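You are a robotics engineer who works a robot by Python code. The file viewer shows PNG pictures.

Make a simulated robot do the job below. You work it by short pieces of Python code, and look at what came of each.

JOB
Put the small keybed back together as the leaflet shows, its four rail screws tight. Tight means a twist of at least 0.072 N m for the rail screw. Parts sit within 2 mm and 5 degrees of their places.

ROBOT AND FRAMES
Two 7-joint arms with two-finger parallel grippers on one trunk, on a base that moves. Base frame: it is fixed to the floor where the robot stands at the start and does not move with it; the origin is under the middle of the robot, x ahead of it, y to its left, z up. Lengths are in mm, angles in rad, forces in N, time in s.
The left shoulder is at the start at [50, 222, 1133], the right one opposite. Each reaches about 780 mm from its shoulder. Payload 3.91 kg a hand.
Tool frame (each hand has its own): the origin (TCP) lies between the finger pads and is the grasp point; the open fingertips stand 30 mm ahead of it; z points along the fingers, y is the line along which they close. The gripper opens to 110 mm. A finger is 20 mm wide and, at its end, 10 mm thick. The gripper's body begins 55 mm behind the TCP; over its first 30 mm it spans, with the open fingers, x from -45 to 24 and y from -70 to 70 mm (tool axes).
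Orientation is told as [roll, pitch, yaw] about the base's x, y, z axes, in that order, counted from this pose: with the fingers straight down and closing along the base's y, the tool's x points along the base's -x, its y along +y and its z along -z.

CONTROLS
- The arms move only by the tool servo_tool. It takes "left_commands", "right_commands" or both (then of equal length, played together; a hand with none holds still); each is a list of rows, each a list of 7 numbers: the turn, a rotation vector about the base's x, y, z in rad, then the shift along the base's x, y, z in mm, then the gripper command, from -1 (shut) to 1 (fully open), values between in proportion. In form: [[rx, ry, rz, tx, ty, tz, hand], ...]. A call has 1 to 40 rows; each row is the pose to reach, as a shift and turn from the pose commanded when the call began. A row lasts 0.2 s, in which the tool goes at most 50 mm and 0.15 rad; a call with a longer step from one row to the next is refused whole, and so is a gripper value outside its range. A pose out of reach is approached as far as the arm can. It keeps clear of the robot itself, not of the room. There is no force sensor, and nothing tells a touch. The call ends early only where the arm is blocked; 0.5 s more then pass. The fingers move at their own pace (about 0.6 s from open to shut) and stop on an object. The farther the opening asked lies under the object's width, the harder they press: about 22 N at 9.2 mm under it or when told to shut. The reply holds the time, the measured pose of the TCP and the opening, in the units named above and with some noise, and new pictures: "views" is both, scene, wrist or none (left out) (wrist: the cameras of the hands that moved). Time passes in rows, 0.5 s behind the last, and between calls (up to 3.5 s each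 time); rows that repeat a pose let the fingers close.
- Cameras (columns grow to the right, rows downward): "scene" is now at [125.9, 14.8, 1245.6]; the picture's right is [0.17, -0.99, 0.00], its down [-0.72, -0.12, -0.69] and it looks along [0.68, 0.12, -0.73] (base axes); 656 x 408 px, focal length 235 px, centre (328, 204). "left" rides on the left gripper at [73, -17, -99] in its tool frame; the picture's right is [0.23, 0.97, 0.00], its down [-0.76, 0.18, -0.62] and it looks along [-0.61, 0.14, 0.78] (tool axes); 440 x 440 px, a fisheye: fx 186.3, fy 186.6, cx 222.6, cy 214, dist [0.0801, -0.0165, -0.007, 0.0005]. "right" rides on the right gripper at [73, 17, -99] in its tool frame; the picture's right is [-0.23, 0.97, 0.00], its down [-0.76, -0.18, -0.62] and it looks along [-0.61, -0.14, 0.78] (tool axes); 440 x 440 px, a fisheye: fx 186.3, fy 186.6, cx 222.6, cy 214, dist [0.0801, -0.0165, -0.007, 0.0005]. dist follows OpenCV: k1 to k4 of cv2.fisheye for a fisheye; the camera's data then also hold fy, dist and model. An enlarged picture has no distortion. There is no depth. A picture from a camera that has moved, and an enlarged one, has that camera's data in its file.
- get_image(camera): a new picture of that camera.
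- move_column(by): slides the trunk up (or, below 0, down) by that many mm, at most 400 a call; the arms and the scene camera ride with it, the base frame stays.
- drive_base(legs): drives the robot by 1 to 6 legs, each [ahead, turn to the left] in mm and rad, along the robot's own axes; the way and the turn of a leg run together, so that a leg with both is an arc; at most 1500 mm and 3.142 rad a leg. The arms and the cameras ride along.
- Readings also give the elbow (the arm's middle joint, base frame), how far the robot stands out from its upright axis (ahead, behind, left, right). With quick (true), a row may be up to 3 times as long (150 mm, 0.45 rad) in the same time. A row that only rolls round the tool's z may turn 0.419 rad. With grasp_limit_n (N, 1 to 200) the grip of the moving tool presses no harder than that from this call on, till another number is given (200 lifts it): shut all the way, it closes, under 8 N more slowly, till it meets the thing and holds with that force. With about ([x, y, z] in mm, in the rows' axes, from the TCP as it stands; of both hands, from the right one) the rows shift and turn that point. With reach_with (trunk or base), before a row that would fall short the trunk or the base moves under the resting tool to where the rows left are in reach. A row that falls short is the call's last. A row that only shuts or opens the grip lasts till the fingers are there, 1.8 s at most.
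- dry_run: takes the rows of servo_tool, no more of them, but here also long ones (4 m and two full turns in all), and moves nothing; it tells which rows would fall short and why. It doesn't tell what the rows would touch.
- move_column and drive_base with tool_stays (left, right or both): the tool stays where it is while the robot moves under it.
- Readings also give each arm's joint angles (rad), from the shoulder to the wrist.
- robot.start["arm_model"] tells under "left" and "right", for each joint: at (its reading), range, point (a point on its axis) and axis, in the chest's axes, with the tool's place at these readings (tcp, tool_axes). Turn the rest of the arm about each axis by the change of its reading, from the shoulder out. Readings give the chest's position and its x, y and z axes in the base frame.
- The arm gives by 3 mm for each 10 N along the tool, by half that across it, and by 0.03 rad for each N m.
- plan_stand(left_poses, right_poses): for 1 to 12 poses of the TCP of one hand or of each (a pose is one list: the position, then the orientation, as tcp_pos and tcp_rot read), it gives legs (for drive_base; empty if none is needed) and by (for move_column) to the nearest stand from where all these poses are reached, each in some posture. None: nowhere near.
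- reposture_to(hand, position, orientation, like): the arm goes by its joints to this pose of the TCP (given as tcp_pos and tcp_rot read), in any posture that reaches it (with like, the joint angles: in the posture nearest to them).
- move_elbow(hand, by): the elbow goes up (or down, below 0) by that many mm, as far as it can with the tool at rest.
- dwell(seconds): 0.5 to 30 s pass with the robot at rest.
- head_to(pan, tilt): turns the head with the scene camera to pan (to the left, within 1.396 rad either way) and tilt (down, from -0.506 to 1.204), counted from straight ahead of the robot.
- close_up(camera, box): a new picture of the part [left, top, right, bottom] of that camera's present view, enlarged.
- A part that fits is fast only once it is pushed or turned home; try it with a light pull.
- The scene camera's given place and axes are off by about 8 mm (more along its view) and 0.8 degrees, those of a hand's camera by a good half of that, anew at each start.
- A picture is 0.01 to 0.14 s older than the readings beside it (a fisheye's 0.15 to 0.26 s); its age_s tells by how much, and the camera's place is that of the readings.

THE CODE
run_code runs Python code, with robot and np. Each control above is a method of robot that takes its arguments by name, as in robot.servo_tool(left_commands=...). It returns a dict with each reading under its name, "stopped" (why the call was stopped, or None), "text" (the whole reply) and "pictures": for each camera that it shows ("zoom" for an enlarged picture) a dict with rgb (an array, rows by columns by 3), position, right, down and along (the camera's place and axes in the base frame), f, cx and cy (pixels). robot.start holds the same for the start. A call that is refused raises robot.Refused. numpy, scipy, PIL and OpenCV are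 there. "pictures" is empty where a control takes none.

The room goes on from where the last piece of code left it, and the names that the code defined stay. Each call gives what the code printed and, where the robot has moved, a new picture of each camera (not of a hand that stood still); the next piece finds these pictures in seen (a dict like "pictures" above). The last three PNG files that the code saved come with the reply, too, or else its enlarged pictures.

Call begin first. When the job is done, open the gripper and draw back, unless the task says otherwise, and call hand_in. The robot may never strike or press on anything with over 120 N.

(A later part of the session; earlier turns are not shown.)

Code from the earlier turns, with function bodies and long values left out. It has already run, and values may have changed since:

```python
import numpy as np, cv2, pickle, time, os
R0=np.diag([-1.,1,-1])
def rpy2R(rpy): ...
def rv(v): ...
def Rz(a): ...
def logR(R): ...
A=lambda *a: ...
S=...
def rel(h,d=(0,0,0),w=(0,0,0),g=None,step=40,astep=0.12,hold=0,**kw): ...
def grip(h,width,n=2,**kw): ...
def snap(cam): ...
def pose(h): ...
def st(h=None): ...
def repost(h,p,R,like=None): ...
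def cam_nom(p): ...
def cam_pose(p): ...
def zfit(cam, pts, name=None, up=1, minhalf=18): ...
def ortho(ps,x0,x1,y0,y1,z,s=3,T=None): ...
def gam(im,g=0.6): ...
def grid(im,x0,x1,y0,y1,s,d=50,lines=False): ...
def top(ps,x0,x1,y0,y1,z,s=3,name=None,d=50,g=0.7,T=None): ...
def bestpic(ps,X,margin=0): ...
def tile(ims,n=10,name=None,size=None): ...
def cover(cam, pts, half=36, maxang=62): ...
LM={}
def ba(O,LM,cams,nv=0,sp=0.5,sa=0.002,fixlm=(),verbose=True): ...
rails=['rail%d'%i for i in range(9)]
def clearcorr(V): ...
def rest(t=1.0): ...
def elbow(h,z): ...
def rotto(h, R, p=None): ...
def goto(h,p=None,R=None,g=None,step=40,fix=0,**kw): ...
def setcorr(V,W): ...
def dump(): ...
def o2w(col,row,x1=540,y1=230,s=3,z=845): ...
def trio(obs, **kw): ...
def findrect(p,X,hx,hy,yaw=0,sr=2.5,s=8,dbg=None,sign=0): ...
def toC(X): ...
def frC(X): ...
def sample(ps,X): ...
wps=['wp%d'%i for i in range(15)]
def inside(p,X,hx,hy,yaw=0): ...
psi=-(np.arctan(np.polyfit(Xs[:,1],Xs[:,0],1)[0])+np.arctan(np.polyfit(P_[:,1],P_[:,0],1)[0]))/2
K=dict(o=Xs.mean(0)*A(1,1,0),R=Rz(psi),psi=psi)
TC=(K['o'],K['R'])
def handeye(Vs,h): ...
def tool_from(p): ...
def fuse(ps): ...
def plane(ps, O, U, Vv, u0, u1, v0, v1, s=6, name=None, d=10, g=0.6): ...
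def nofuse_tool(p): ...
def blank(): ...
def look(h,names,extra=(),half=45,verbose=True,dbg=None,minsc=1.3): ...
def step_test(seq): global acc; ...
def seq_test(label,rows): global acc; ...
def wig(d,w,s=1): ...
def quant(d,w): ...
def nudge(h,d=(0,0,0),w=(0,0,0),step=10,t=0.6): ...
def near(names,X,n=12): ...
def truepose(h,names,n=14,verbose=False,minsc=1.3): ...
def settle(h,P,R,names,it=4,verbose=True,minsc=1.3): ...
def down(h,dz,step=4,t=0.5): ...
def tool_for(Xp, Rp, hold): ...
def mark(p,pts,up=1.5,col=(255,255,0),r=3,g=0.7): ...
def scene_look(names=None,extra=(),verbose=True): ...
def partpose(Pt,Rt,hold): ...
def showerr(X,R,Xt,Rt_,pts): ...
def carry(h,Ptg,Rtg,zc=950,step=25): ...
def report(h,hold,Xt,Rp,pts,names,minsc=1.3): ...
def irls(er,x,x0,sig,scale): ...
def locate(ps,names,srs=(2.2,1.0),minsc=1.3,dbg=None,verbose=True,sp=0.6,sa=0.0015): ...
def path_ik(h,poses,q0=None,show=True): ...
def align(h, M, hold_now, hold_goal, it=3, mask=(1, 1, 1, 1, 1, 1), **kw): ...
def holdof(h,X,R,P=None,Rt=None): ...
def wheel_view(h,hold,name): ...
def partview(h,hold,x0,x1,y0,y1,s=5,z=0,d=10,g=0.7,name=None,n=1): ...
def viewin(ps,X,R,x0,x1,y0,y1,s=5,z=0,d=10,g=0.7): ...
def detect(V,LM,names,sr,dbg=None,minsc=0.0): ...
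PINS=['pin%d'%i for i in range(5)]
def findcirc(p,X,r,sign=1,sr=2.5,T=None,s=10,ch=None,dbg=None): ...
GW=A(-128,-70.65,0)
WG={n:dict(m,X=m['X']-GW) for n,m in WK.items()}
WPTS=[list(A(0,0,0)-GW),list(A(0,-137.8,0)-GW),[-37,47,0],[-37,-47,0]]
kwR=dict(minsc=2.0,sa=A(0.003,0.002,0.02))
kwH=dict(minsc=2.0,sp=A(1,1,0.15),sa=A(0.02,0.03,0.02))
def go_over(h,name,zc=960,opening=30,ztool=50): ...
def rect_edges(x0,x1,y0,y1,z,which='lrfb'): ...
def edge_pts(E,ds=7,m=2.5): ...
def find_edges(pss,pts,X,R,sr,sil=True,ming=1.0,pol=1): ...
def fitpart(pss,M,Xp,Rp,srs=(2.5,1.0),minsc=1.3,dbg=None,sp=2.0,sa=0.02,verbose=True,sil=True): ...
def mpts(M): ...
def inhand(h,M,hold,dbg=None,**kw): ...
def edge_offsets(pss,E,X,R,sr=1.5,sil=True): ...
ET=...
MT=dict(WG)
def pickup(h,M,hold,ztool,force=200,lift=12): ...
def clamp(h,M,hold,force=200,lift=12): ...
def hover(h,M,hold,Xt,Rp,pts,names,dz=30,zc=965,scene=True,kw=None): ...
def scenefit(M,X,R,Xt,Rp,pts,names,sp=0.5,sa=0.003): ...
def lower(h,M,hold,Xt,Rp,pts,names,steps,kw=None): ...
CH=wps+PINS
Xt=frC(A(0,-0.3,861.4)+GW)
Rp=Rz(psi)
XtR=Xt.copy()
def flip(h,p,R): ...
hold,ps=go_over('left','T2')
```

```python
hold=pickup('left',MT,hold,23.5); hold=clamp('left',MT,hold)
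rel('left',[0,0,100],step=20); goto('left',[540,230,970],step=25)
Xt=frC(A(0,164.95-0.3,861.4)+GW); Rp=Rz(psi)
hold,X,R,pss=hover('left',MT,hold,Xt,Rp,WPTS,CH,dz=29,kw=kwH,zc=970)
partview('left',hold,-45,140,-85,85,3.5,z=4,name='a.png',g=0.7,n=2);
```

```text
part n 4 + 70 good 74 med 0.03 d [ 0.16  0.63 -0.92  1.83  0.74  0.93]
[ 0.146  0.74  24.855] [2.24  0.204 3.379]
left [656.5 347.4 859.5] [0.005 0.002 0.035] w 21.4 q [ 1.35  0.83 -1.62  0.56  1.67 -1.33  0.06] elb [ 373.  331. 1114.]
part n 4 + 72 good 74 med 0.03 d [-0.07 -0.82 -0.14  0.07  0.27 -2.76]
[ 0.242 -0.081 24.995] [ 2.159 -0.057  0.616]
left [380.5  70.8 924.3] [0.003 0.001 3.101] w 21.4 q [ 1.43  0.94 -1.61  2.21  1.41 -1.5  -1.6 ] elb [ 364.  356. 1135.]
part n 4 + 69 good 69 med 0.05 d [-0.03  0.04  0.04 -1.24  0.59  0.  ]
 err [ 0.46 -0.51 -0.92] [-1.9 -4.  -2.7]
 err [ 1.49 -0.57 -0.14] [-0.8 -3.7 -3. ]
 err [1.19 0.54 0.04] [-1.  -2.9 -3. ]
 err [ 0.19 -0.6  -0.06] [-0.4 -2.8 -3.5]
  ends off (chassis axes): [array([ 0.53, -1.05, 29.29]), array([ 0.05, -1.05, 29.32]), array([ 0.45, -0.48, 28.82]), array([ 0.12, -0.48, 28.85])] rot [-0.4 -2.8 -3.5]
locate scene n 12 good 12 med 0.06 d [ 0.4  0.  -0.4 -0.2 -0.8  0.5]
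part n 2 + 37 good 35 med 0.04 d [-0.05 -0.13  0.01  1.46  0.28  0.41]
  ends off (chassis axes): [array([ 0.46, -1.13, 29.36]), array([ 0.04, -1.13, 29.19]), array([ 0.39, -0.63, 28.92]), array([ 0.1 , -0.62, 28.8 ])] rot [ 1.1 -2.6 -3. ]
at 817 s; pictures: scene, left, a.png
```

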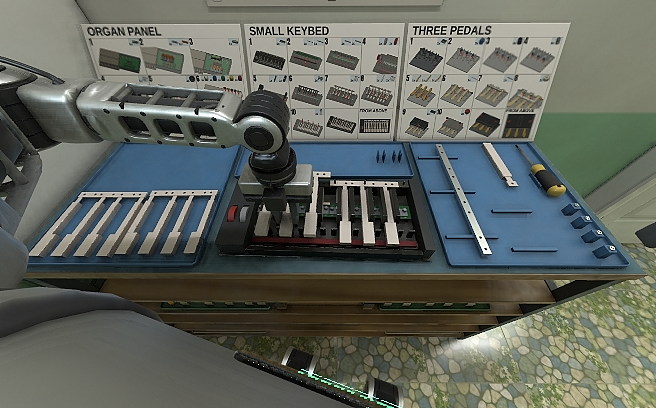

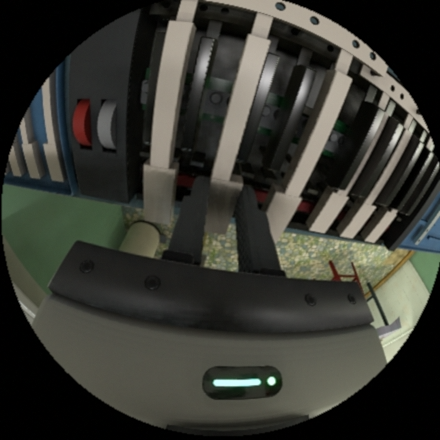

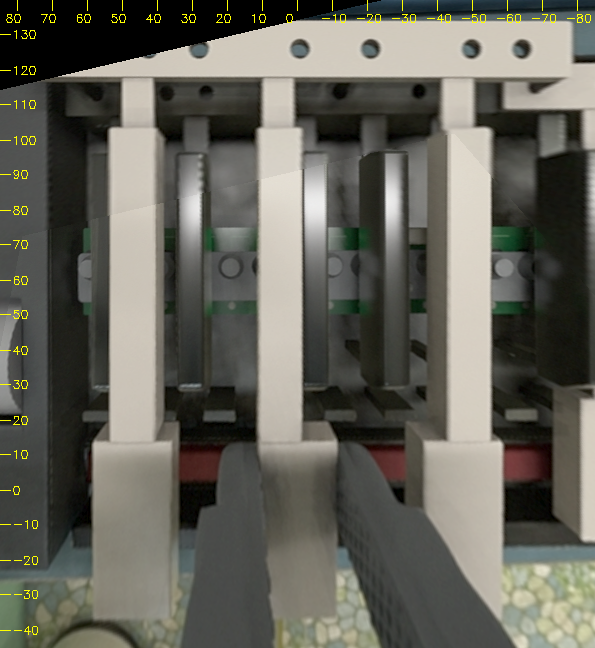

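```python
nudge('left',[0,1.1,0]); X,R,ps=report('left',hold,Xt,Rp,WPTS,CH)
hold,X,R=lower('left',MT,hold,Xt,Rp,WPTS,CH,(11,8,6,3),kw=kwH)
partview('left',hold,-45,140,-85,85,3.5,z=4,name='a.png',g=0.7,n=2);
```

```text
ends off (chassis axes): [array([ 0.42,  0.27, 29.08]), array([ 0.03,  0.27, 29.32]), array([ 0.36,  0.73, 28.53]), array([ 0.09,  0.73, 28.69])] rot [-1.8 -3.5 -2.8]
part n 4 + 69 good 69 med 0.05 d [-0.03 -0.05  0.04  1.07 -0.64  0.28]
few landmarks 4 3
  ends off (chassis axes): [array([ 0.6 , -0.09, 18.45]), array([ 0.15, -0.09, 18.51]), array([ 0.52,  0.44, 17.74]), array([ 0.22,  0.44, 17.78])] rot [-0.6 -4.3 -3.2]
part n 4 + 69 good 70 med 0.03 d [ 0.06  0.   -0.02 -0.7   1.2  -0.16]
  ends off (chassis axes): [array([0.24, 0.02, 9.72]), array([-0.11,  0.02,  9.84]), array([0.18, 0.44, 9.28]), array([-0.06,  0.44,  9.35])] rot [-0.9 -2.8 -2.5]
part n 4 + 72 good 74 med 0.05 d [ 0.08 -0.01 -0.07 -1.62  1.47 -0.18]
few landmarks 3 3
  ends off (chassis axes): [array([0.65, 0.04, 3.51]), array([0.3 , 0.04, 3.96]), array([0.59, 0.45, 3.45]), array([0.35, 0.45, 3.76])] rot [-3.3 -0.7 -2.5]
part n 4 + 72 good 69 med 0.05 d [ 0.04 -0.02  0.01 -0.15  0.49  0.05]
  ends off (chassis axes): [array([ 0.35, -0.27,  0.11]), array([-0.05, -0.27,  0.38]), array([0.28, 0.21, 0.1 ]), array([0.01, 0.21, 0.28])] rot [-1.9 -0.3 -2.9]
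at 826 s; pictures: scene, left, a.png
```

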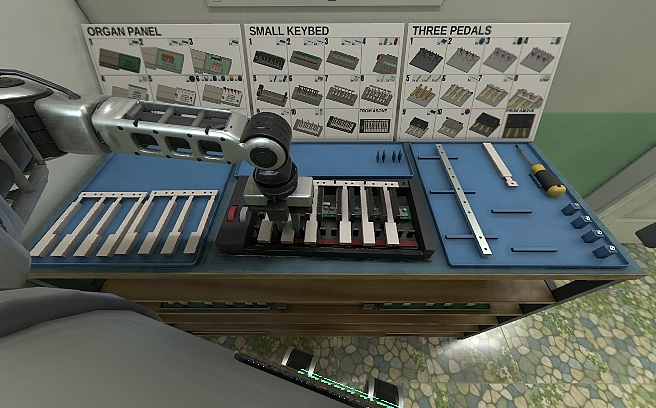

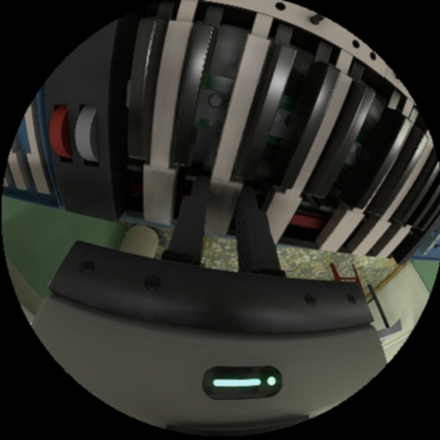

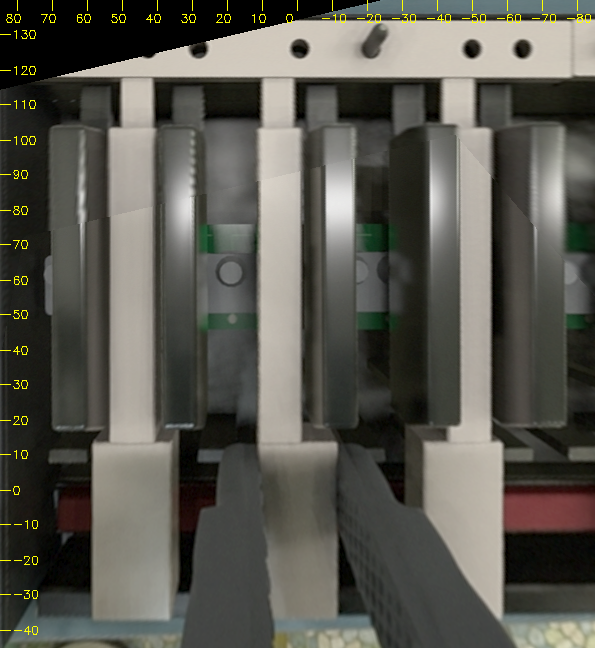

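```python
grip('left',28,n=3); rest(0.5); rel('left',[0,0,30],step=5); rel('left',[0,0,40],g=1)
XtL=Xt.copy(); TV=[]
for yc in (94,-70):
    goto('left',frC([-135,yc,960]),rpy2R([0,0,np.pi+psi])); rest()
    ps=cover('left',[LM[n]['X'] for n in CH]+[X0+Rp@q for X0 in(XtL,XtR) for q in mpts(MT) if abs(toC(X0+Rp@q)[1]-yc)<150],48,64); locate(ps,CH); TV.append(ps)
goto('left',[470,260,1040],rpy2R([0,0,np.pi])); rest()
pss=scene_look(CH,extra=[X0+Rp@q for X0 in(XtL,XtR) for q in mpts(MT)])
TP={}
for n,X0,v in(('L',XtL,TV[0]),('R',XtR,TV[1])):
    TP[n]=fitpart([v,pss],MT,X0,Rp,minsc=2.0,sp=1,sa=0.005,srs=(1.5,0.8)); showerr(*TP[n],X0+K['R']@A(0,0.3,0),Rp,WPTS)
top(pss,-180,20,-200,240,865.4,3,'a.png',d=20,T=TC,g=0.8);
```

```text
locate left n 9 good 8 med 0.09 d [ 0.7 -0.2  0.6 -0.2 -1.2 -0.9]
locate left n 9 good 8 med 0.06 d [ 0.9  0.1  0.  -1.  -1.7 -0.8]
locate scene n 14 good 14 med 0.07 d [ 0.5  0.2 -0.3 -0.5 -0.5  0.3]
part n 14 + 139 good 144 med 0.05 d [-0.04 -0.56 -0.13 -0.23  0.87  3.01]
  ends off (chassis axes): [array([-0.23, -0.48, -0.25]), array([ 0.18, -0.48, -0.22]), array([-0.16, -0.98, -0.11]), array([ 0.12, -0.97, -0.08])] rot [-0.2  0.9  3. ]
part n 14 + 139 good 143 med 0.07 d [ 0.44  0.24 -0.3   0.97 -0.83 -0.37]
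  ends off (chassis axes): [array([ 0.46, -0.1 , -0.12]), array([ 0.4 , -0.1 , -0.26]), array([ 0.45, -0.03, -0.28]), array([ 0.41, -0.03, -0.37])] rot [ 1.  -0.8 -0.4]
at 837 s; pictures: scene, left, a.png
```

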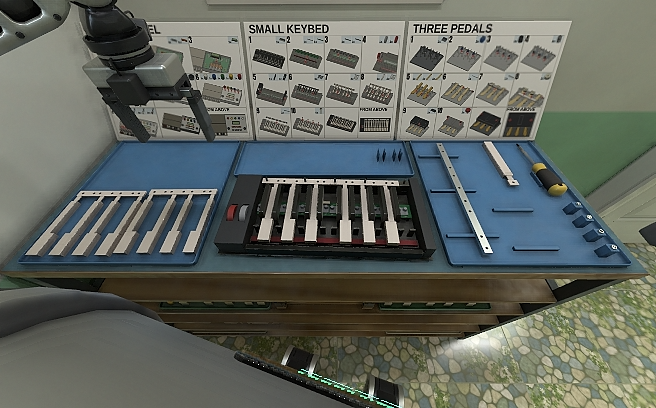

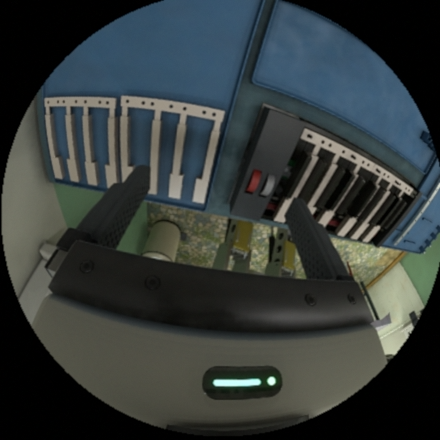

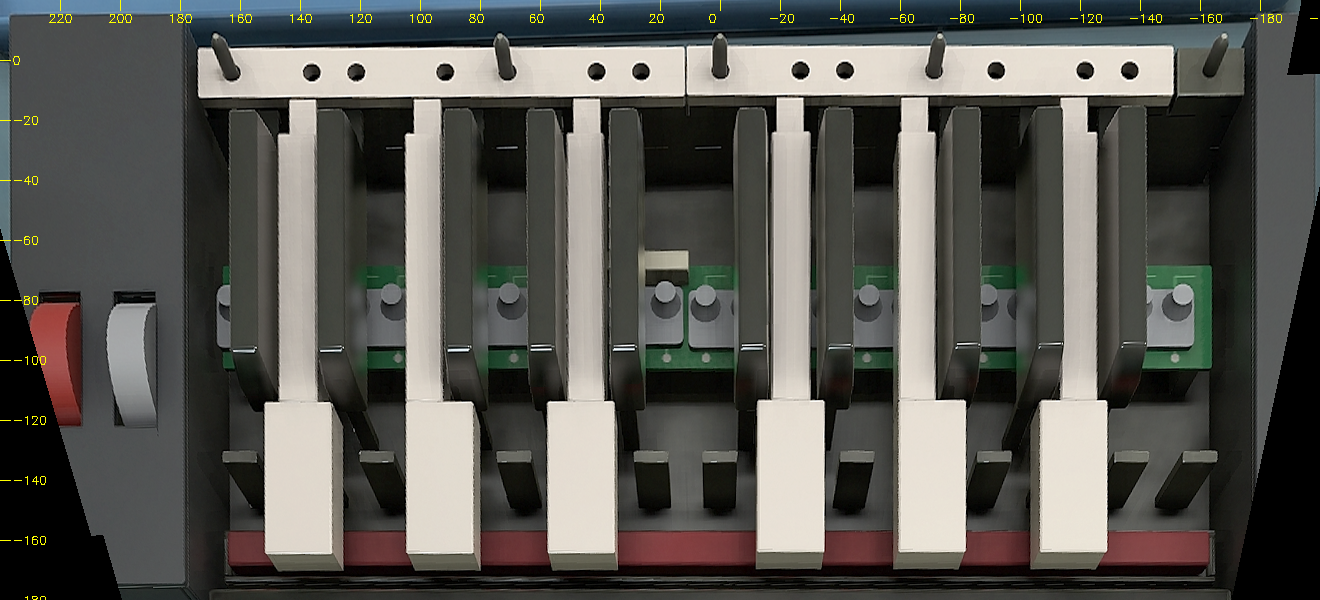

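```python
flip('left',A(430,150,1100),rpy2R([0,0,0.8]))
hold,ps=go_over('left','F2',opening=78,ztool=60); print(hold[0])
EF=[]
for y0,y1 in((69.3,82.0),(12.2,25.0),(-27.9,-15.7),(-82,-69.5)): EF+=rect_edges(13.8,103.4,y0,y1,0,'lrb')
for yc in(70.65,23.55,-23.55,-70.65): EF+=rect_edges(-37.25,13.8,yc-11.35,yc+11.35,0,'lrf')
MF=dict(WG); MF['_edges']=edge_pts(EF)
p=snap('left'); P,Rt=tool_from(p); X,R=partpose(P,Rt,hold); ps=cover('left',[X+R@q for q in mpts(MF)],48,66)
X,R=fitpart(ps,WG,X,R,**kwR); edge_offsets([ps],EF,X,R,sil=False)
partview('left',hold,-45,140,-90,90,3.3,z=0,name='a.png',g=1,n=2);
```

```text
left [ 429.5  150.4 1099.7] [ 0.003 -0.004  0.8  ] w 109.6 q [ 1.8   1.12 -1.38  2.02 -1.3   1.88 -1.09] elb [ 327.  403. 1196.]
left [369.6 347.6 899.2] [-0.003  0.003 -3.138] w 77.5 q [ 1.42  1.88 -1.7   2.2  -1.7   1.32  0.63] elb [ 130.  494. 1162.]
part n 6 + 0 good 6 med 0.06 d [ 0.93  0.19 -0.1  -0.03  0.01 -0.11]
 err [-0.01 -0.11  0.  ] [ 3.  -3.  -3.9]
[-0.176  0.073 61.525]
part n 6 + 0 good 6 med 0.05 d [-0.01  0.07  0.06 -0.08 -0.01  0.15]
[13.8 82.   0. ] [0. 1. 0.] 13 -0.03
[13.8 69.3  0. ] [ 0. -1.  0.] 13 0.41
[103.4  69.3   0. ] [1. 0. 0.] 2 -0.03
[13.8 25.   0. ] [0. 1. 0.] 13 0.34
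[13.8 12.2  0. ] [ 0. -1.  0.] 13 0.02
[103.4  12.2   0. ] [1. 0. 0.] 2 0.01
[ 13.8 -15.7   0. ] [0. 1. 0.] 13 -0.19
[ 13.8 -27.9   0. ] [ 0. -1.  0.] 13 0.41
[103.4 -27.9   0. ] [1. 0. 0.] 2 -0.27
[ 13.8 -69.5   0. ] [0. 1. 0.] 13 -0.35
[ 13.8 -82.    0. ] [ 0. -1.  0.] 13 0.43
[103.4 -82.    0. ] [1. 0. 0.] 2 -0.19
[-37.2  82.    0. ] [0. 1. 0.] 7 0.04
[-37.2  59.3   0. ] [ 0. -1.  0.] 4 -0.22
[-37.2  34.9   0. ] [0. 1. 0.] 7 -0.08
[-37.2  12.2   0. ] [ 0. -1.  0.] 7 -0.04
[-37.2  12.2   0. ] [-1.  0.  0.] 3 -0.25
[-37.2 -12.2   0. ] [0. 1. 0.] 7 -0.21
[-37.2 -34.9   0. ] [ 0. -1.  0.] 7 0.12
[-37.2 -34.9   0. ] [-1.  0.  0.] 3 -0.21
[-37.2 -59.3   0. ] [0. 1. 0.] 5 -0.4
[-37.2 -82.    0. ] [ 0. -1.  0.] 5 0.4
at 857 s; pictures: scene, left, a.png
```

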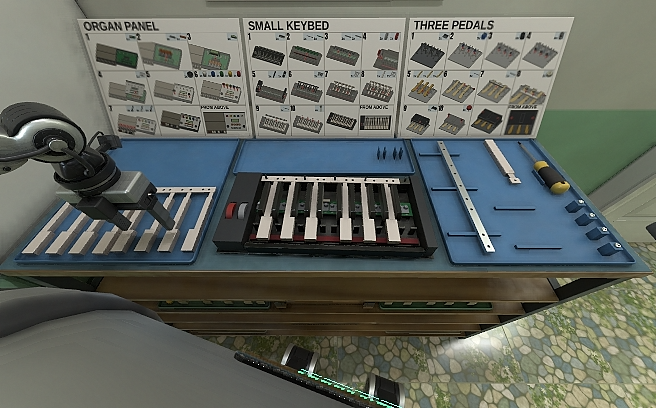

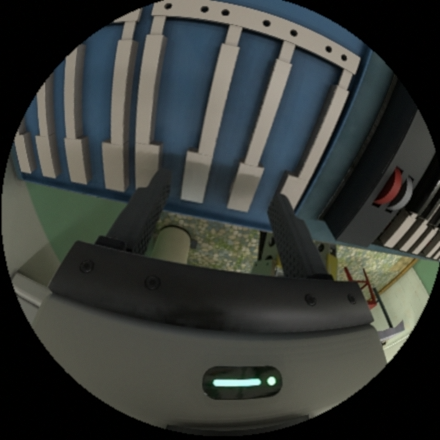

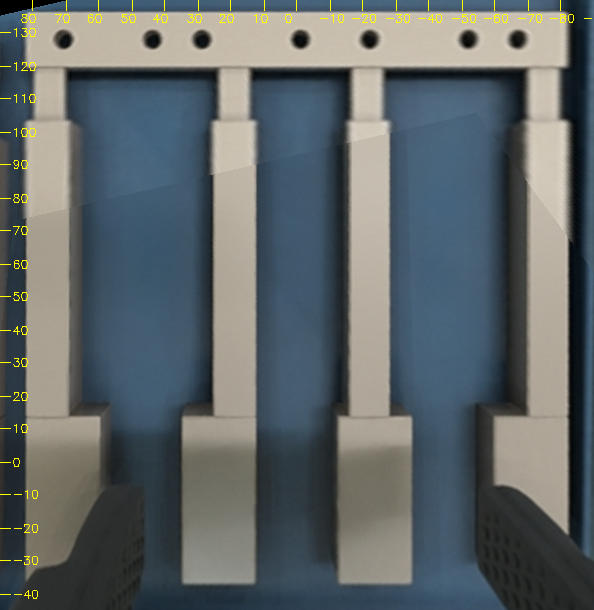

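```python
EF=[]
for y0,y1 in((68.9,82.0),(12.2,25.3),(-28.3,-15.8),(-82.25,-69.7)): EF+=rect_edges(13.8,103.3,y0,y1,0,'lrb')
for yc in(70.7,23.55,-23.65,-70.9): EF+=rect_edges(-37.05,13.8,yc-11.3,yc+11.3,0,'lrf')
MF=dict(WG); MF['_edges']=edge_pts(EF)
hold=pickup('left',MF,hold,27)
hold,ps=align('left',MF,hold,(A(0,0,24.6),hold[1]),mask=(1,1,1,0,0,0),it=2,**kwR); print(hold[0])
hold=clamp('left',MF,hold)
rest(3); hold,ps=inhand('left',MF,hold,**kwH); print(hold[0],logR(R0.T@Rz(np.pi)@hold[1])*1e3)
zfit('scene',[[320,260,825],[510,440,880]],'a.png',1.2);
```

```text
part n 4 + 112 good 113 med 0.02 d [-0.13  1.13 -0.39 -0.83  0.21  0.14]
[-0.307 -1.058 26.921] [-3.854  3.234  4.007]
part n 4 + 112 good 113 med 0.02 d [ 0.    0.04 -0.02 -0.59 -0.13 -0.29]
 err [ 0.3  -1.1   2.34] [0. 0. 0.]
 err [ 0.46  0.47 -0.18] [-0. -0.  0.]
[-0.465  0.463 24.42 ]
left [368.4 346.8 862.5] [-0.006  0.004 -3.131] w 68.7 q [ 1.36  1.83 -1.78  2.15 -1.77  1.19  0.67] elb [ 146.  493. 1162.]
part n 4 + 113 good 114 med 0.02 d [  0.03   0.49  -0.04   0.65   0.63 -10.01]
[-0.435 -0.03  24.464] [-3.221  4.126 -6.033]
part n 4 + 113 good 114 med 0.02 d [-0.01  0.   -0.01  0.   -0.11  0.05]
[-0.442 -0.034 24.47 ] [-3.217  4.012 -5.986]
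at 869 s; pictures: scene, left, a.png
```

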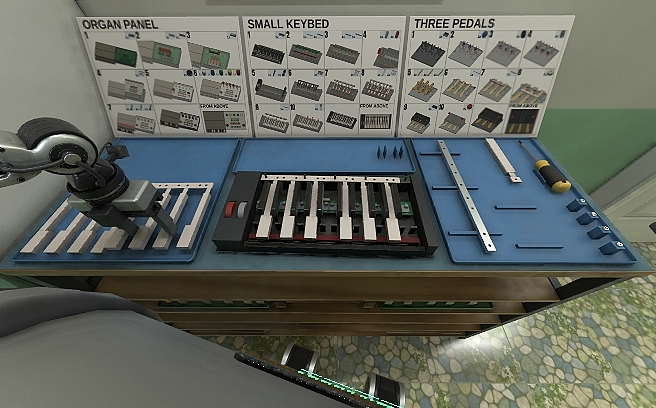

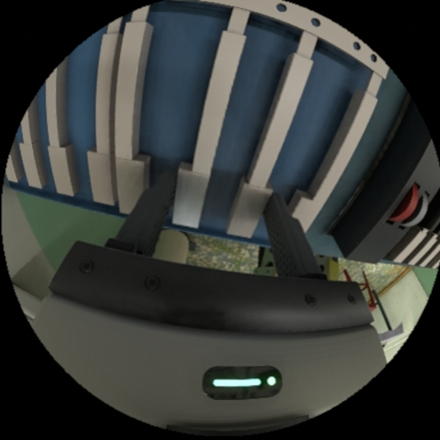

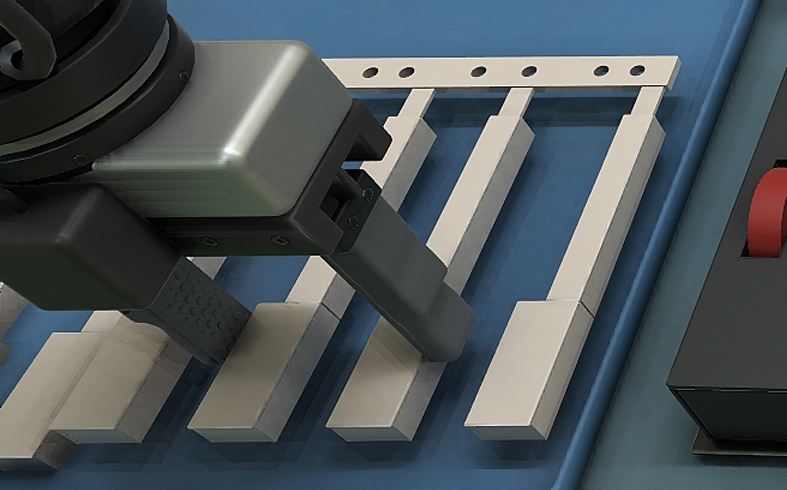

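```python
TL_=[]
for n,skip in(('L',(0,4)),('R',(0,3))):
    for i in range(7):
        if i in skip: continue
        LM['t%s%d'%(n,i)]=dict(X=TP[n][0]+TP[n][1]@WG['h%d'%i]['X'],r=3.0,sign=0,k=1.5); TL_.append('t%s%d'%(n,i))
lib28=r'''
def hidden(o,X,boxes):
    # is the line from the camera o to the point X cut by one of the boxes (Xb,Rb,lo,hi)?
    for Xb,Rb,lo,hi in boxes:
        a=(o-Xb)@Rb; d=(X-o)@Rb; d=np.where(np.abs(d)<1e-9,1e-9,d); t0=(np.array(lo)-a)/d; t1=(np.array(hi)-a)/d
        tn=np.minimum(t0,t1).max(); tf=np.maximum(t0,t1).min()
        if tn<tf and tn<0.999 and tf>0: return True
    return False
def handboxes(h,P,Rt,m=1.5):
    w=S[h+'_width']/2
    return [(P,Rt,(-10-m,w-m,-55),(10+m,w+15+m,30+m)),(P,Rt,(-10-m,-w-15-m,-55),(10+m,-w+m,30+m)),(P,Rt,(-45,-72,-90),(26,72,-50))]
def locate2(ps,names,edges,boxes=(),verbose=True,sp=0.6,sa=0.0015,minsc=1.3):
    fuse(ps); o,Rc=cam_pose(ps[0]); c0=ps[0].get('corr',np.zeros(6))
    M={n:dict(LM[n],X=LM[n]['X']-o) for n in names if not hidden(o,LM[n]['X'],boxes) and 'r' in LM[n]}
    M['_edges']=[(q-o,t,n) for q,t,n in edges if not hidden(o,q,boxes)]
    for k in names:
        l=LM[k]
        if 'hx' in l and not hidden(o,l['X'],boxes):
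            M['_edges']+=[(l['X']+Rz(l['yaw'])@q-o,Rz(l['yaw'])@t,Rz(l['yaw'])@n) for q,t,n in edge_pts(rect_edges(-l['hx'],l['hx'],-l['hy'],l['hy'],0),m=1.7) if False]
    X,R=fitpart(ps,M,o,np.eye(3),minsc=minsc,sp=sp,sa=sa,srs=(1.8,0.7),verbose=verbose)
    o2=o-R.T@(X-o); c=np.r_[c0[:3]+o2-o,logR(R.T@rv(c0[3:]))]
    for q in ps: q['corr']=c
def wedges(M,X,R): return [(X+R@q,R@t,R@n) for q,t,n in M['_edges']]
def truepose2(h,names,edges,hold,pboxes,verbose=False):
    P,Rt=pose(h); X,R=partpose(P,Rt,hold); boxes=handboxes(h,P,Rt)+[(X,R,lo,hi) for lo,hi in pboxes]
    p=snap(h); o,Rc=cam_pose(p)
    def ok(q):
        dt=(q-o)@Rt; return np.linalg.norm(q-o)<260 and -dt[0]/dt[2]<1.05 and not hidden(o,q,boxes)
    pts=[q for q in [LM[n]['X'] for n in names]+[e[0] for e in edges] if ok(q)]
    ps=cover(h,pts,half=48,maxang=62); locate2(ps,names,[e for e in edges if ok(e[0])],boxes,verbose)
    return tool_from(ps[0])+(ps,)
'''
open('/workdir/lib28.py','w').write(lib28); exec(lib28)
m_=2.0
FB=[((-37-m_,yc-11.3-m_,-12),(14+m_,yc+11.3+m_,0)) for yc in(70.7,23.55,-23.65,-70.9)]+[((14,y0-m_,-12),(121,y1+m_,0)) for y0,y1 in((68.9,82.0),(12.2,25.3),(-28.3,-15.8),(-82.25,-69.7))]+[((118,-85,-4),(138,85,0))]
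ETh=[e for e in edge_pts(ET) if e[0][0]<13 or e[2][0]>0.5]   # heads, and the tails' rear ends
STAT=wedges({'_edges':ETh},*TP['L'])+wedges({'_edges':ETh},*TP['R'])
Xt=frC(A(0,164.95-0.55,865.4)+GW); Rp=Rz(psi+0.0015); FPTS=[list(A(0,0,0)-GW),list(A(0,-137.8,0)-GW),[-37,70,0],[-37,-70,0]]
def tp2(h,hold,names,verbose=False):
    Pt,Rt,ps=truepose2(h,names,STAT,hold,FB,verbose); X,R=partpose(Pt,Rt,hold); showerr(X,R,Xt,Rp,FPTS); return Pt,Rt,X,R
def settle2(h,hold,dz,names,it=4):
    Ptg,Rtg=tool_for(Xt+A(0,0,dz),Rp,hold)
    for i in range(it+1):
        Pt,Rt,X,R=tp2(h,hold,names,i==0)
        if i==it or not nudge(h,Ptg-Pt,logR(Rtg@Rt.T)): break
    return Pt,Rt,X,R
Ptg,Rtg=tool_for(Xt+A(0,0,40),Rp,hold); carry('left',Ptg,Rtg,zc=965,step=20); st('left')
hold,_=inhand('left',MF,hold,**kwH)
Pt,Rt,X,R=settle2('left',hold,40,PINS+TL_,it=1); down('left',11)
Pt,Rt,X,R=settle2('left',hold,29,PINS+TL_)
pss=scenefit(MF,X,R,Xt,Rp,FPTS,wps[7:]+PINS+TL_[5:]+rails)
partview('left',hold,-45,140,-90,90,3.5,z=0,name='a.png',g=0.8,n=2);
```

```text
left [381.6  70.5 927.7] [-0.004  0.007  3.111] w 68.7 q [ 1.49  0.94 -1.6   2.22 -1.67  1.53  1.55] elb [ 361.  358. 1137.]
part n 4 + 104 good 105 med 0.03 d [ 0.01  0.01 -0.01  0.39 -0.03  0.13]
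part n 8 + 30 good 38 med 0.08 d [-1.26 -0.54 -0.9  -0.35  3.34  0.53]
  ends off (chassis axes): [array([ 1.45, -0.23, 39.68]), array([ 1.23, -0.23, 39.46]), array([ 1.45,  0.02, 38.68]), array([ 1.23,  0.02, 38.45])] rot [ 1.4 -6.1 -1.5]
  ends off (chassis axes): [array([ 0.55, -0.42, 39.99]), array([ 0.26, -0.41, 38.58]), array([ 0.55, -0.09, 40.5 ]), array([ 0.26, -0.08, 39.07])] rot [10.3  2.8 -2. ]
part n 7 + 39 good 42 med 0.1 d [-0.11 -0.01 -0.2  -1.75  3.15  0.72]
  ends off (chassis axes): [array([ 0.78, -0.06, 29.06]), array([ 0.43, -0.05, 27.55]), array([ 0.78,  0.35, 29.8 ]), array([ 0.42,  0.36, 28.26])] rot [11.1  4.1 -2.5]
  ends off (chassis axes): [array([-1.07,  0.1 , 28.78]), array([-1.31,  0.1 , 29.32]), array([-1.07,  0.39, 28.01]), array([-1.32,  0.39, 28.56])] rot [-4.1 -4.5 -1.8]
  ends off (chassis axes): [array([ 0.05, -0.01, 27.74]), array([-0.13, -0.01, 28.01]), array([ 0.05,  0.21, 28.6 ]), array([-0.13,  0.21, 28.88])] rot [-1.8  5.3 -1.3]
locate scene n 21 good 17 med 0.11 d [ 0.8 -0.1  0.3  1.2  0.3 -0.8]
part n 2 + 55 good 55 med 0.02 d [-0.1   0.26 -0.06 -1.99  0.76 -1.03]
  ends off (chassis axes): [array([ 0.02,  0.11, 27.45]), array([-0.31,  0.11, 28.  ]), array([ 0.02,  0.51, 28.43]), array([-0.31,  0.51, 28.99])] rot [-3.8  6.1 -2.4]
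at 881 s; pictures: scene, left, a.png
```

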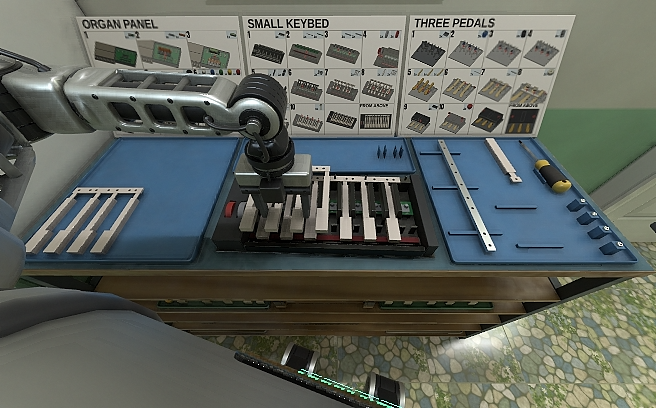

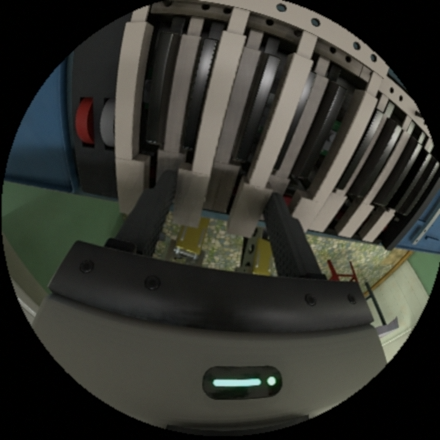

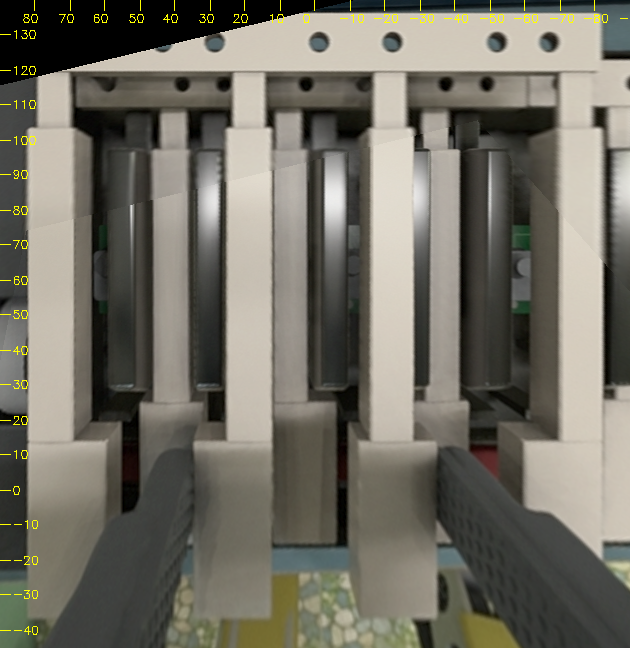

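```python
NM=PINS+TL_
down('left',14,step=1.5); hold,_=inhand('left',MF,hold,srs=(1.5,0.8),**kwH); Pt,Rt,X,R=tp2('left',hold,NM,True)
pss=scenefit(MF,X,R,Xt,Rp,FPTS,wps[7:]+PINS+TL_[5:]+rails)
partview('left',hold,-45,30,-90,90,6,z=-6,name='a.png',g=0.8,n=1);
```

```text
part n 4 + 111 good 113 med 0.02 d [ 0.01  0.01  0.05 -0.72  0.08 -0.02]
part n 2 + 35 good 31 med 0.06 d [-0.91 -0.03  0.31 -2.01  3.74  1.67]
  ends off (chassis axes): [array([ 0.6 ,  0.06, 14.81]), array([ 0.33,  0.06, 15.19]), array([ 0.6 ,  0.39, 15.58]), array([ 0.33,  0.39, 15.97])] rot [-2.6  4.8 -2. ]
locate scene n 22 good 17 med 0.17 d [ 0.9  0.5  0.4  0.6  0.5 -1.7]
part n 2 + 57 good 56 med 0.03 d [ 0.   -0.11 -0.18 -2.97  1.6  -0.15]
  ends off (chassis axes): [array([ 0.61, -0.07, 14.22]), array([ 0.32, -0.07, 15.02]), array([ 0.62,  0.28, 15.25]), array([ 0.32,  0.29, 16.05])] rot [-5.5  6.4 -2.1]
at 884 s; pictures: scene, left, a.png
```

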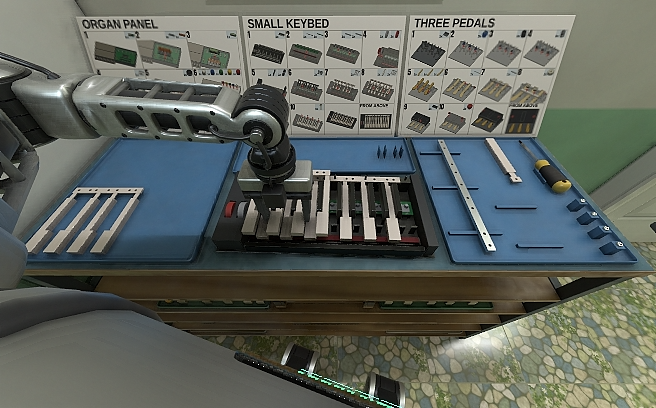

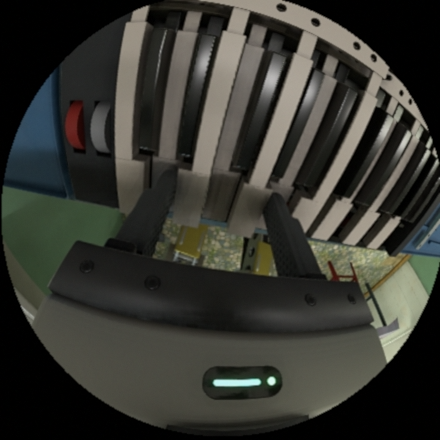

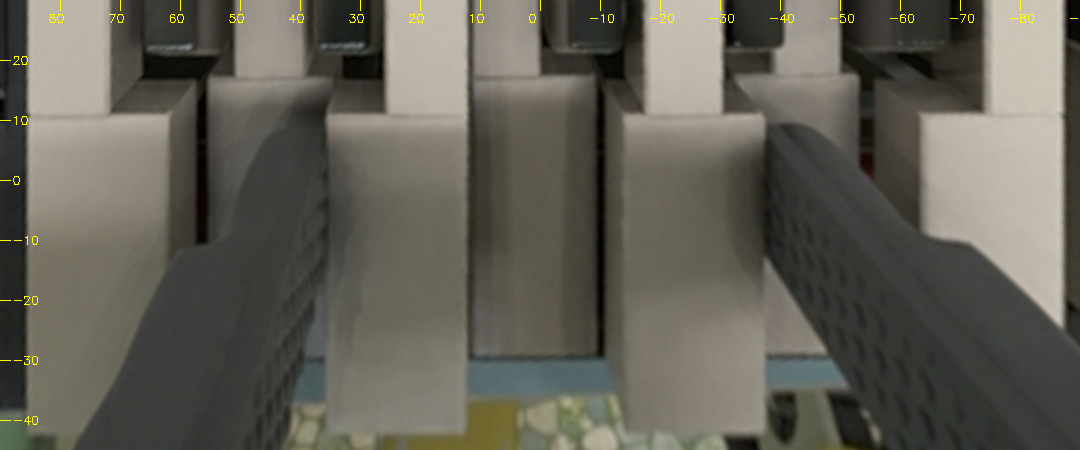

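```python
for dz in (6,4):
    down('left',dz,step=1); hold,_=inhand('left',MF,hold,srs=(1.5,0.8),**kwH); Pt,Rt,X,R=tp2('left',hold,NM,True)
partview('left',hold,-45,140,-90,90,4,z=0,name='a.png',g=0.8,n=2);
```

```text
part n 4 + 109 good 111 med 0.02 d [ 0.01 -0.01  0.02 -0.19  0.13  0.16]
part n 3 + 31 good 28 med 0.04 d [-0.41 -0.37 -0.6  -2.07  3.1   1.39]
  ends off (chassis axes): [array([-0.12,  0.07,  8.19]), array([-0.37,  0.07,  8.57]), array([-0.12,  0.37,  9.19]), array([-0.37,  0.37,  9.58])] rot [-2.6  6.2 -1.8]
part n 4 + 110 good 110 med 0.03 d [ 0.   -0.    0.01  0.71  0.03  0.11]
part n 2 + 33 good 29 med 0.08 d [ 0.12  0.34 -0.66 -0.76  2.48  1.95]
  ends off (chassis axes): [array([0.85, 0.25, 4.18]), array([0.5 , 0.25, 4.65]), array([0.85, 0.68, 5.19]), array([0.49, 0.68, 5.66])] rot [-3.2  6.2 -2.6]
at 887 s; pictures: scene, left, a.png
```

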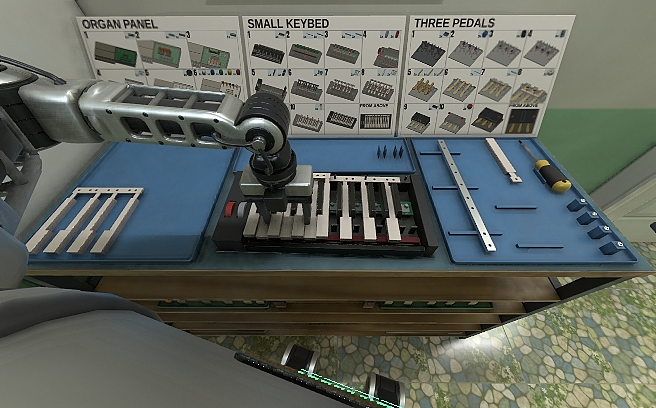

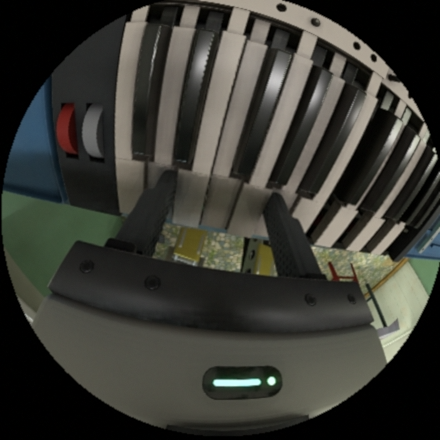

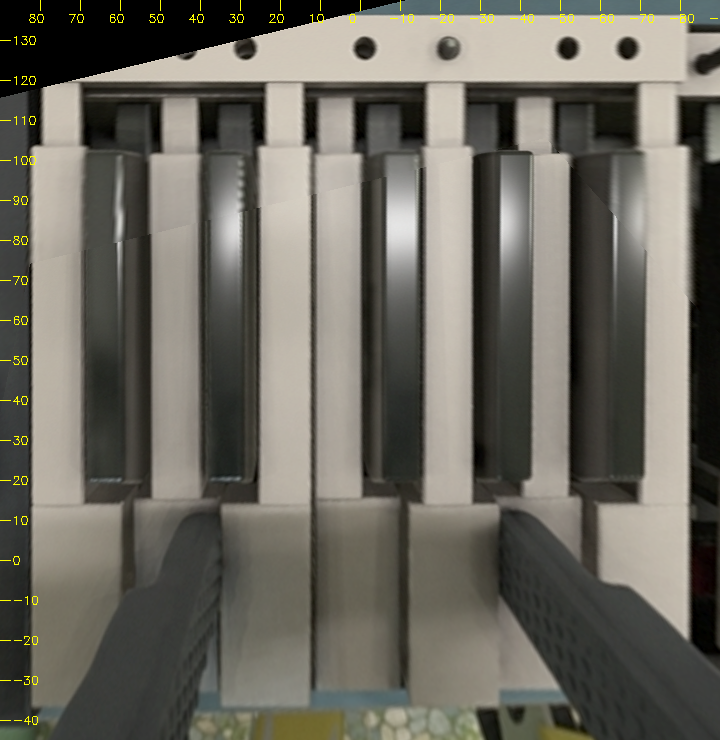

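```python
grip('left',75,n=3); rest(1.0); rel('left',[0,0,25],step=5); rel('left',[0,0,40],g=1); rest()
XtFL=Xt.copy()
ps=cover('left',[LM[n]['X'] for n in wps[7:]+PINS+TL_[5:]]+[Xt+Rp@q for q in mpts(MF)],48,64); locate(ps,wps[7:]+PINS+TL_[5:])
hold,ps_=go_over('left','F1',opening=78,ztool=60); print(hold[0])
pss=scene_look(wps[7:]+PINS+TL_[5:]+rails,extra=[Xt+Rp@q for q in mpts(MF)]+[TP['R'][0]+Rp@q for q in mpts(MT)])
TP['FL']=fitpart([ps,pss],MF,Xt,Rp,minsc=2.0,sp=1,sa=0.005,srs=(1.0,0.5)); showerr(*TP['FL'],frC(A(0,164.95,865.4)+GW),Rz(psi),FPTS)
showerr(*fitpart([pss],MT,*TP['R'],minsc=2.0,sp=A(1,1,0.1),sa=A(.001,.001,.005),srs=(1.0,0.6)),XtR+K['R']@A(0,0.3,0),Rz(psi),WPTS)
top(pss,-180,20,-200,240,865.4,3,'a.png',d=20,T=TC,g=0.9);
```

```text
locate left n 10 good 9 med 0.06 d [ 1.5  0.7  0.7 -0.6 -1.7 -0.5]
left [365.6 523.1 897.9] [0.002 0.005 3.135] w 77.7 q [ 1.47  2.04 -1.71  1.7  -1.55  1.34 -0.04] elb [  84.  492. 1155.]
part n 6 + 0 good 6 med 0.06 d [ 0.73 -0.87  0.87 -0.17 -0.11  3.25]
 err [ 0.68 -0.02  0.  ] [-1.9 -4.9  1.7]
 err [-0.44 -0.07 -0.  ] [-1.4 -4.9  2.3]
[ 0.145 -0.162 59.895]
locate scene n 24 good 18 med 0.17 d [ 1.   0.2  0.3  0.4  0.8 -0.8]
part n 14 + 188 good 201 med 0.07 d [ 0.72 -0.23  0.35  1.39  3.87 -1.18]
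  ends off (chassis axes): [array([ 0.71, -0.71, -0.07]), array([ 0.75, -0.71, -0.24]), array([ 0.71, -0.76,  0.58]), array([ 0.75, -0.76,  0.4 ])] rot [1.4 3.9 0.3]
part n 7 + 63 good 70 med 0.07 d [ 0.11  0.05 -0.06  0.34  0.8  -0.52]
  ends off (chassis axes): [array([ 0.6 , -0.11, -0.26]), array([ 0.47, -0.11, -0.44]), array([ 0.57,  0.04, -0.29]), array([ 0.49,  0.04, -0.41])] rot [ 1.3 -0.  -0.9]
at 901 s; pictures: scene, left, a.png
```

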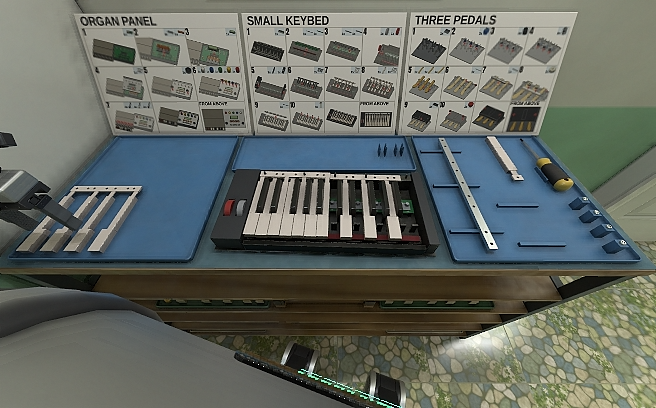

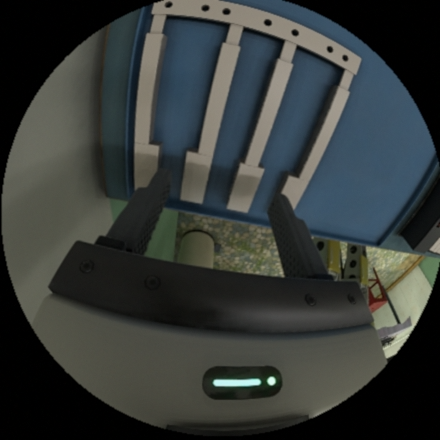

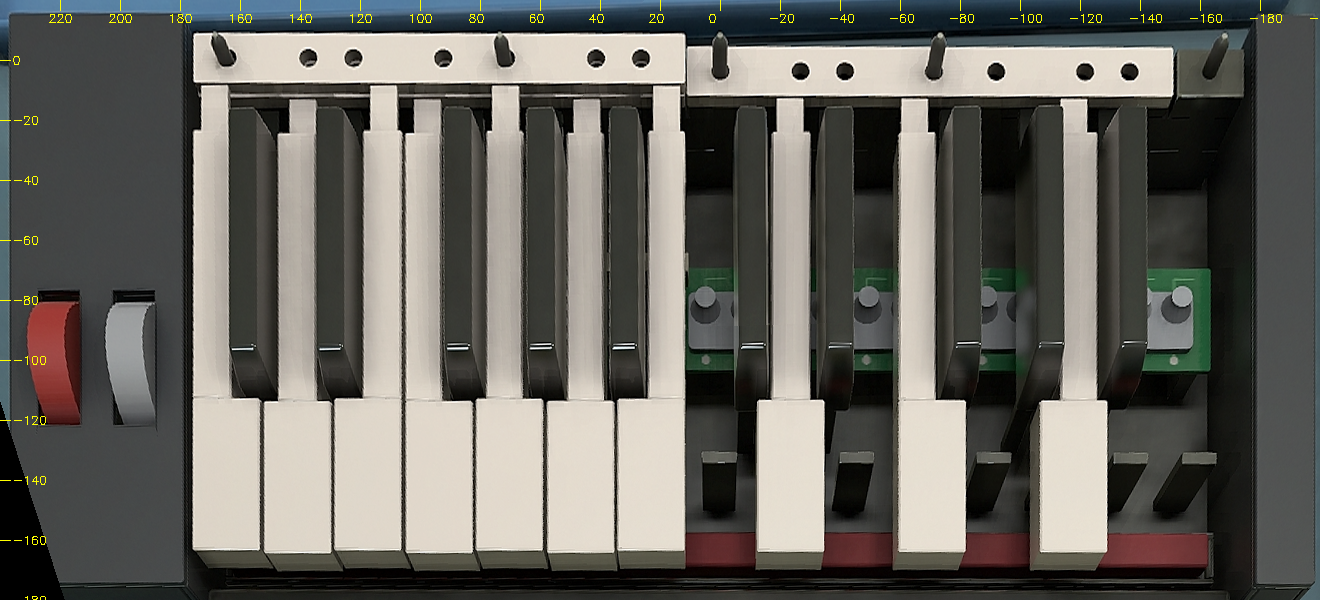

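```python
hold=pickup('left',MF,hold,27)
hold,ps=align('left',MF,hold,(A(0,0,24.6),hold[1]),mask=(1,1,1,0,0,0),it=2,**kwR); print(hold[0])
hold=clamp('left',MF,hold)
FL_=[]
for i in(1,2,3,5,6): LM['fL%d'%i]=dict(X=TP['FL'][0]+TP['FL'][1]@WG['h%d'%i]['X'],r=3.0,sign=0,k=1.5); FL_.append('fL%d'%i)
EFfront=[e for e in edge_pts(EF) if (e[0][0]<13 and (e[2][0]<-0.5 or e[0][1]<-80)) or e[2][0]>0.5]
STAT=wedges({'_edges':EFfront},*TP['FL'])+wedges({'_edges':ETh},*TP['R'])
NM=PINS+TL_[5:]+FL_
Xt=frC(A(0.2,-0.4,865.4)+GW); Rp=Rz(psi)
rel('left',[0,0,90],step=20); goto('left',[400,300,965],step=20)
Ptg,Rtg=tool_for(Xt+A(0,0,40),Rp,hold); carry('left',Ptg,Rtg,zc=965,step=20); st('left')
hold,_=inhand('left',MF,hold,**kwH)
Pt,Rt,X,R=settle2('left',hold,40,NM,it=1); down('left',11)
Pt,Rt,X,R=settle2('left',hold,29,NM)
pss=scenefit(MF,X,R,Xt,Rp,FPTS,wps[14:]+PINS+FL_); blank()
```

```text
part n 4 + 111 good 114 med 0.02 d [ 0.43 -0.72  0.35  1.36 -0.59  1.45]
[ 0.577  0.558 26.552] [ 2.772  4.286 -0.818]
part n 4 + 111 good 115 med 0.02 d [-0.01 -0.02 -0.03  0.21 -0.26  0.08]
 err [-0.57  0.58  1.98] [-0.  0. -0.]
 err [0.46 0.48 0.07] [-0.  0. -0.]
[-0.453  0.48  24.669]
left [363.4 524.3 861.6] [0.002 0.005 3.135] w 68.6 q [ 1.45  2.   -1.81  1.67 -1.55  1.21 -0.04] elb [  92.  495. 1150.]
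part n 4 + 113 good 115 med 0.02 d [ 0.11  0.5   0.03 -0.19  0.71 -1.6 ]
[-0.341 -0.024 24.639] [ 2.628  4.787 -2.284]
left [374.9 -92.2 929.9] [-0.005  0.001  3.102] w 68.6 q [ 1.45  0.36 -1.54  1.82 -1.68  1.6   1.72] elb [ 411.  191. 1115.]
part n 4 + 102 good 99 med 0.02 d [-0.02  0.02  0.04 -0.16  0.51  0.19]
part n 3 + 25 good 28 med 0.05 d [-1.54  0.49 -0.26 -0.58  2.19 -0.02]
  ends off (chassis axes): [array([ 0.89,  0.2 , 39.95]), array([ 0.12,  0.2 , 38.97]), array([ 0.89,  1.11, 40.29]), array([ 0.11,  1.12, 39.3 ])] rot [ 7.2  1.9 -5.5]
  ends off (chassis axes): [array([ 0.41, -0.19, 39.08]), array([ 0.85, -0.19, 39.38]), array([ 0.41, -0.72, 39.49]), array([ 0.86, -0.72, 39.79])] rot [-2.1  2.5  3.2]
part n 3 + 26 good 28 med 0.03 d [-0.52  0.66 -0.3  -1.11  0.35 -0.47]
  ends off (chassis axes): [array([ 0.19, -0.35, 28.  ]), array([ 0.7 , -0.35, 28.39]), array([ 0.2 , -0.96, 28.47]), array([ 0.72, -0.96, 28.87])] rot [-2.8  2.9  3.7]
  ends off (chassis axes): [array([-0.98,  0.74, 27.68]), array([-0.43,  0.74, 27.97]), array([-0.97,  0.08, 28.15]), array([-0.42,  0.08, 28.44])] rot [-2.   2.9  4. ]
  ends off (chassis axes): [array([ 0.08,  0.58, 28.71]), array([ 0.54,  0.58, 29.05]), array([ 0.09,  0.03, 29.14]), array([ 0.55,  0.03, 29.48])] rot [-2.3  2.6  3.3]
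locate scene n 8 good 7 med 0.14 d [ 1.  -0.1 -0.4 -1.2 -0.5  2. ]
part n 1 + 72 good 68 med 0.05 d [ 0.72 -0.19 -0.46  0.42 -0.27  0.33]
  ends off (chassis axes): [array([ 0.79,  0.45, 28.31]), array([ 1.29,  0.45, 28.59]), array([ 0.79, -0.15, 28.7 ]), array([ 1.31, -0.15, 28.98])] rot [-1.9  2.4  3.7]
at 925 s; pictures: scene, left
```

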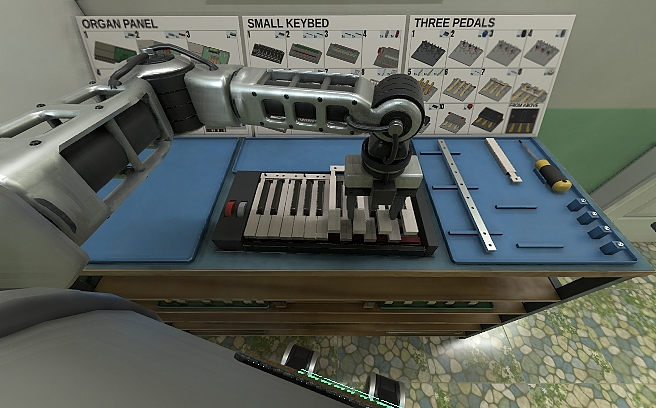

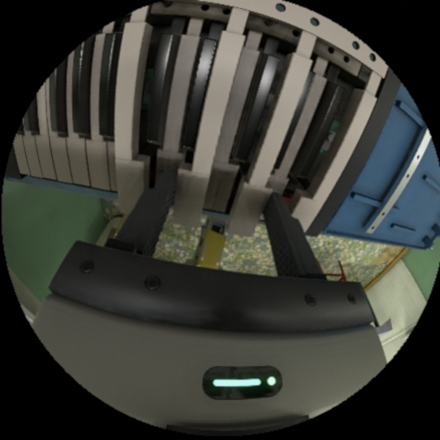

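```python
for dz in (14,):
    down('left',dz,step=1.5); hold,_=inhand('left',MF,hold,srs=(1.5,0.8),**kwH); Pt,Rt,X,R=tp2('left',hold,NM,True)
pss=scenefit(MF,X,R,Xt,Rp,FPTS,wps[14:]+PINS+FL_)
partview('left',hold,-45,140,-90,100,4.5,z=-6,name='a.png',g=0.8,n=2);
```

```text
part n 4 + 107 good 108 med 0.02 d [ 0.06  0.01  0.05 -2.32  2.55 -0.79]
part n 1 + 25 good 25 med 0.02 d [-0.32 -0.45 -0.4  -0.93  0.8   0.16]
  ends off (chassis axes): [array([ 0.56,  0.89, 14.6 ]), array([ 0.92,  0.9 , 15.18]), array([ 0.56,  0.46, 15.39]), array([ 0.93,  0.47, 15.97])] rot [-4.   4.9  2.6]
locate scene n 8 good 7 med 0.07 d [ 0.5  0.  -0.2  0.  -0.6  0.2]
part n 1 + 75 good 72 med 0.03 d [ 0.52 -0.21 -0.43  1.98  0.25 -0.74]
  ends off (chassis axes): [array([ 1.14,  0.61, 14.27]), array([ 1.4 ,  0.61, 14.57]), array([ 1.14,  0.3 , 15.11]), array([ 1.41,  0.3 , 15.41])] rot [-2.   5.1  1.9]
at 928 s; pictures: scene, left, a.png
```

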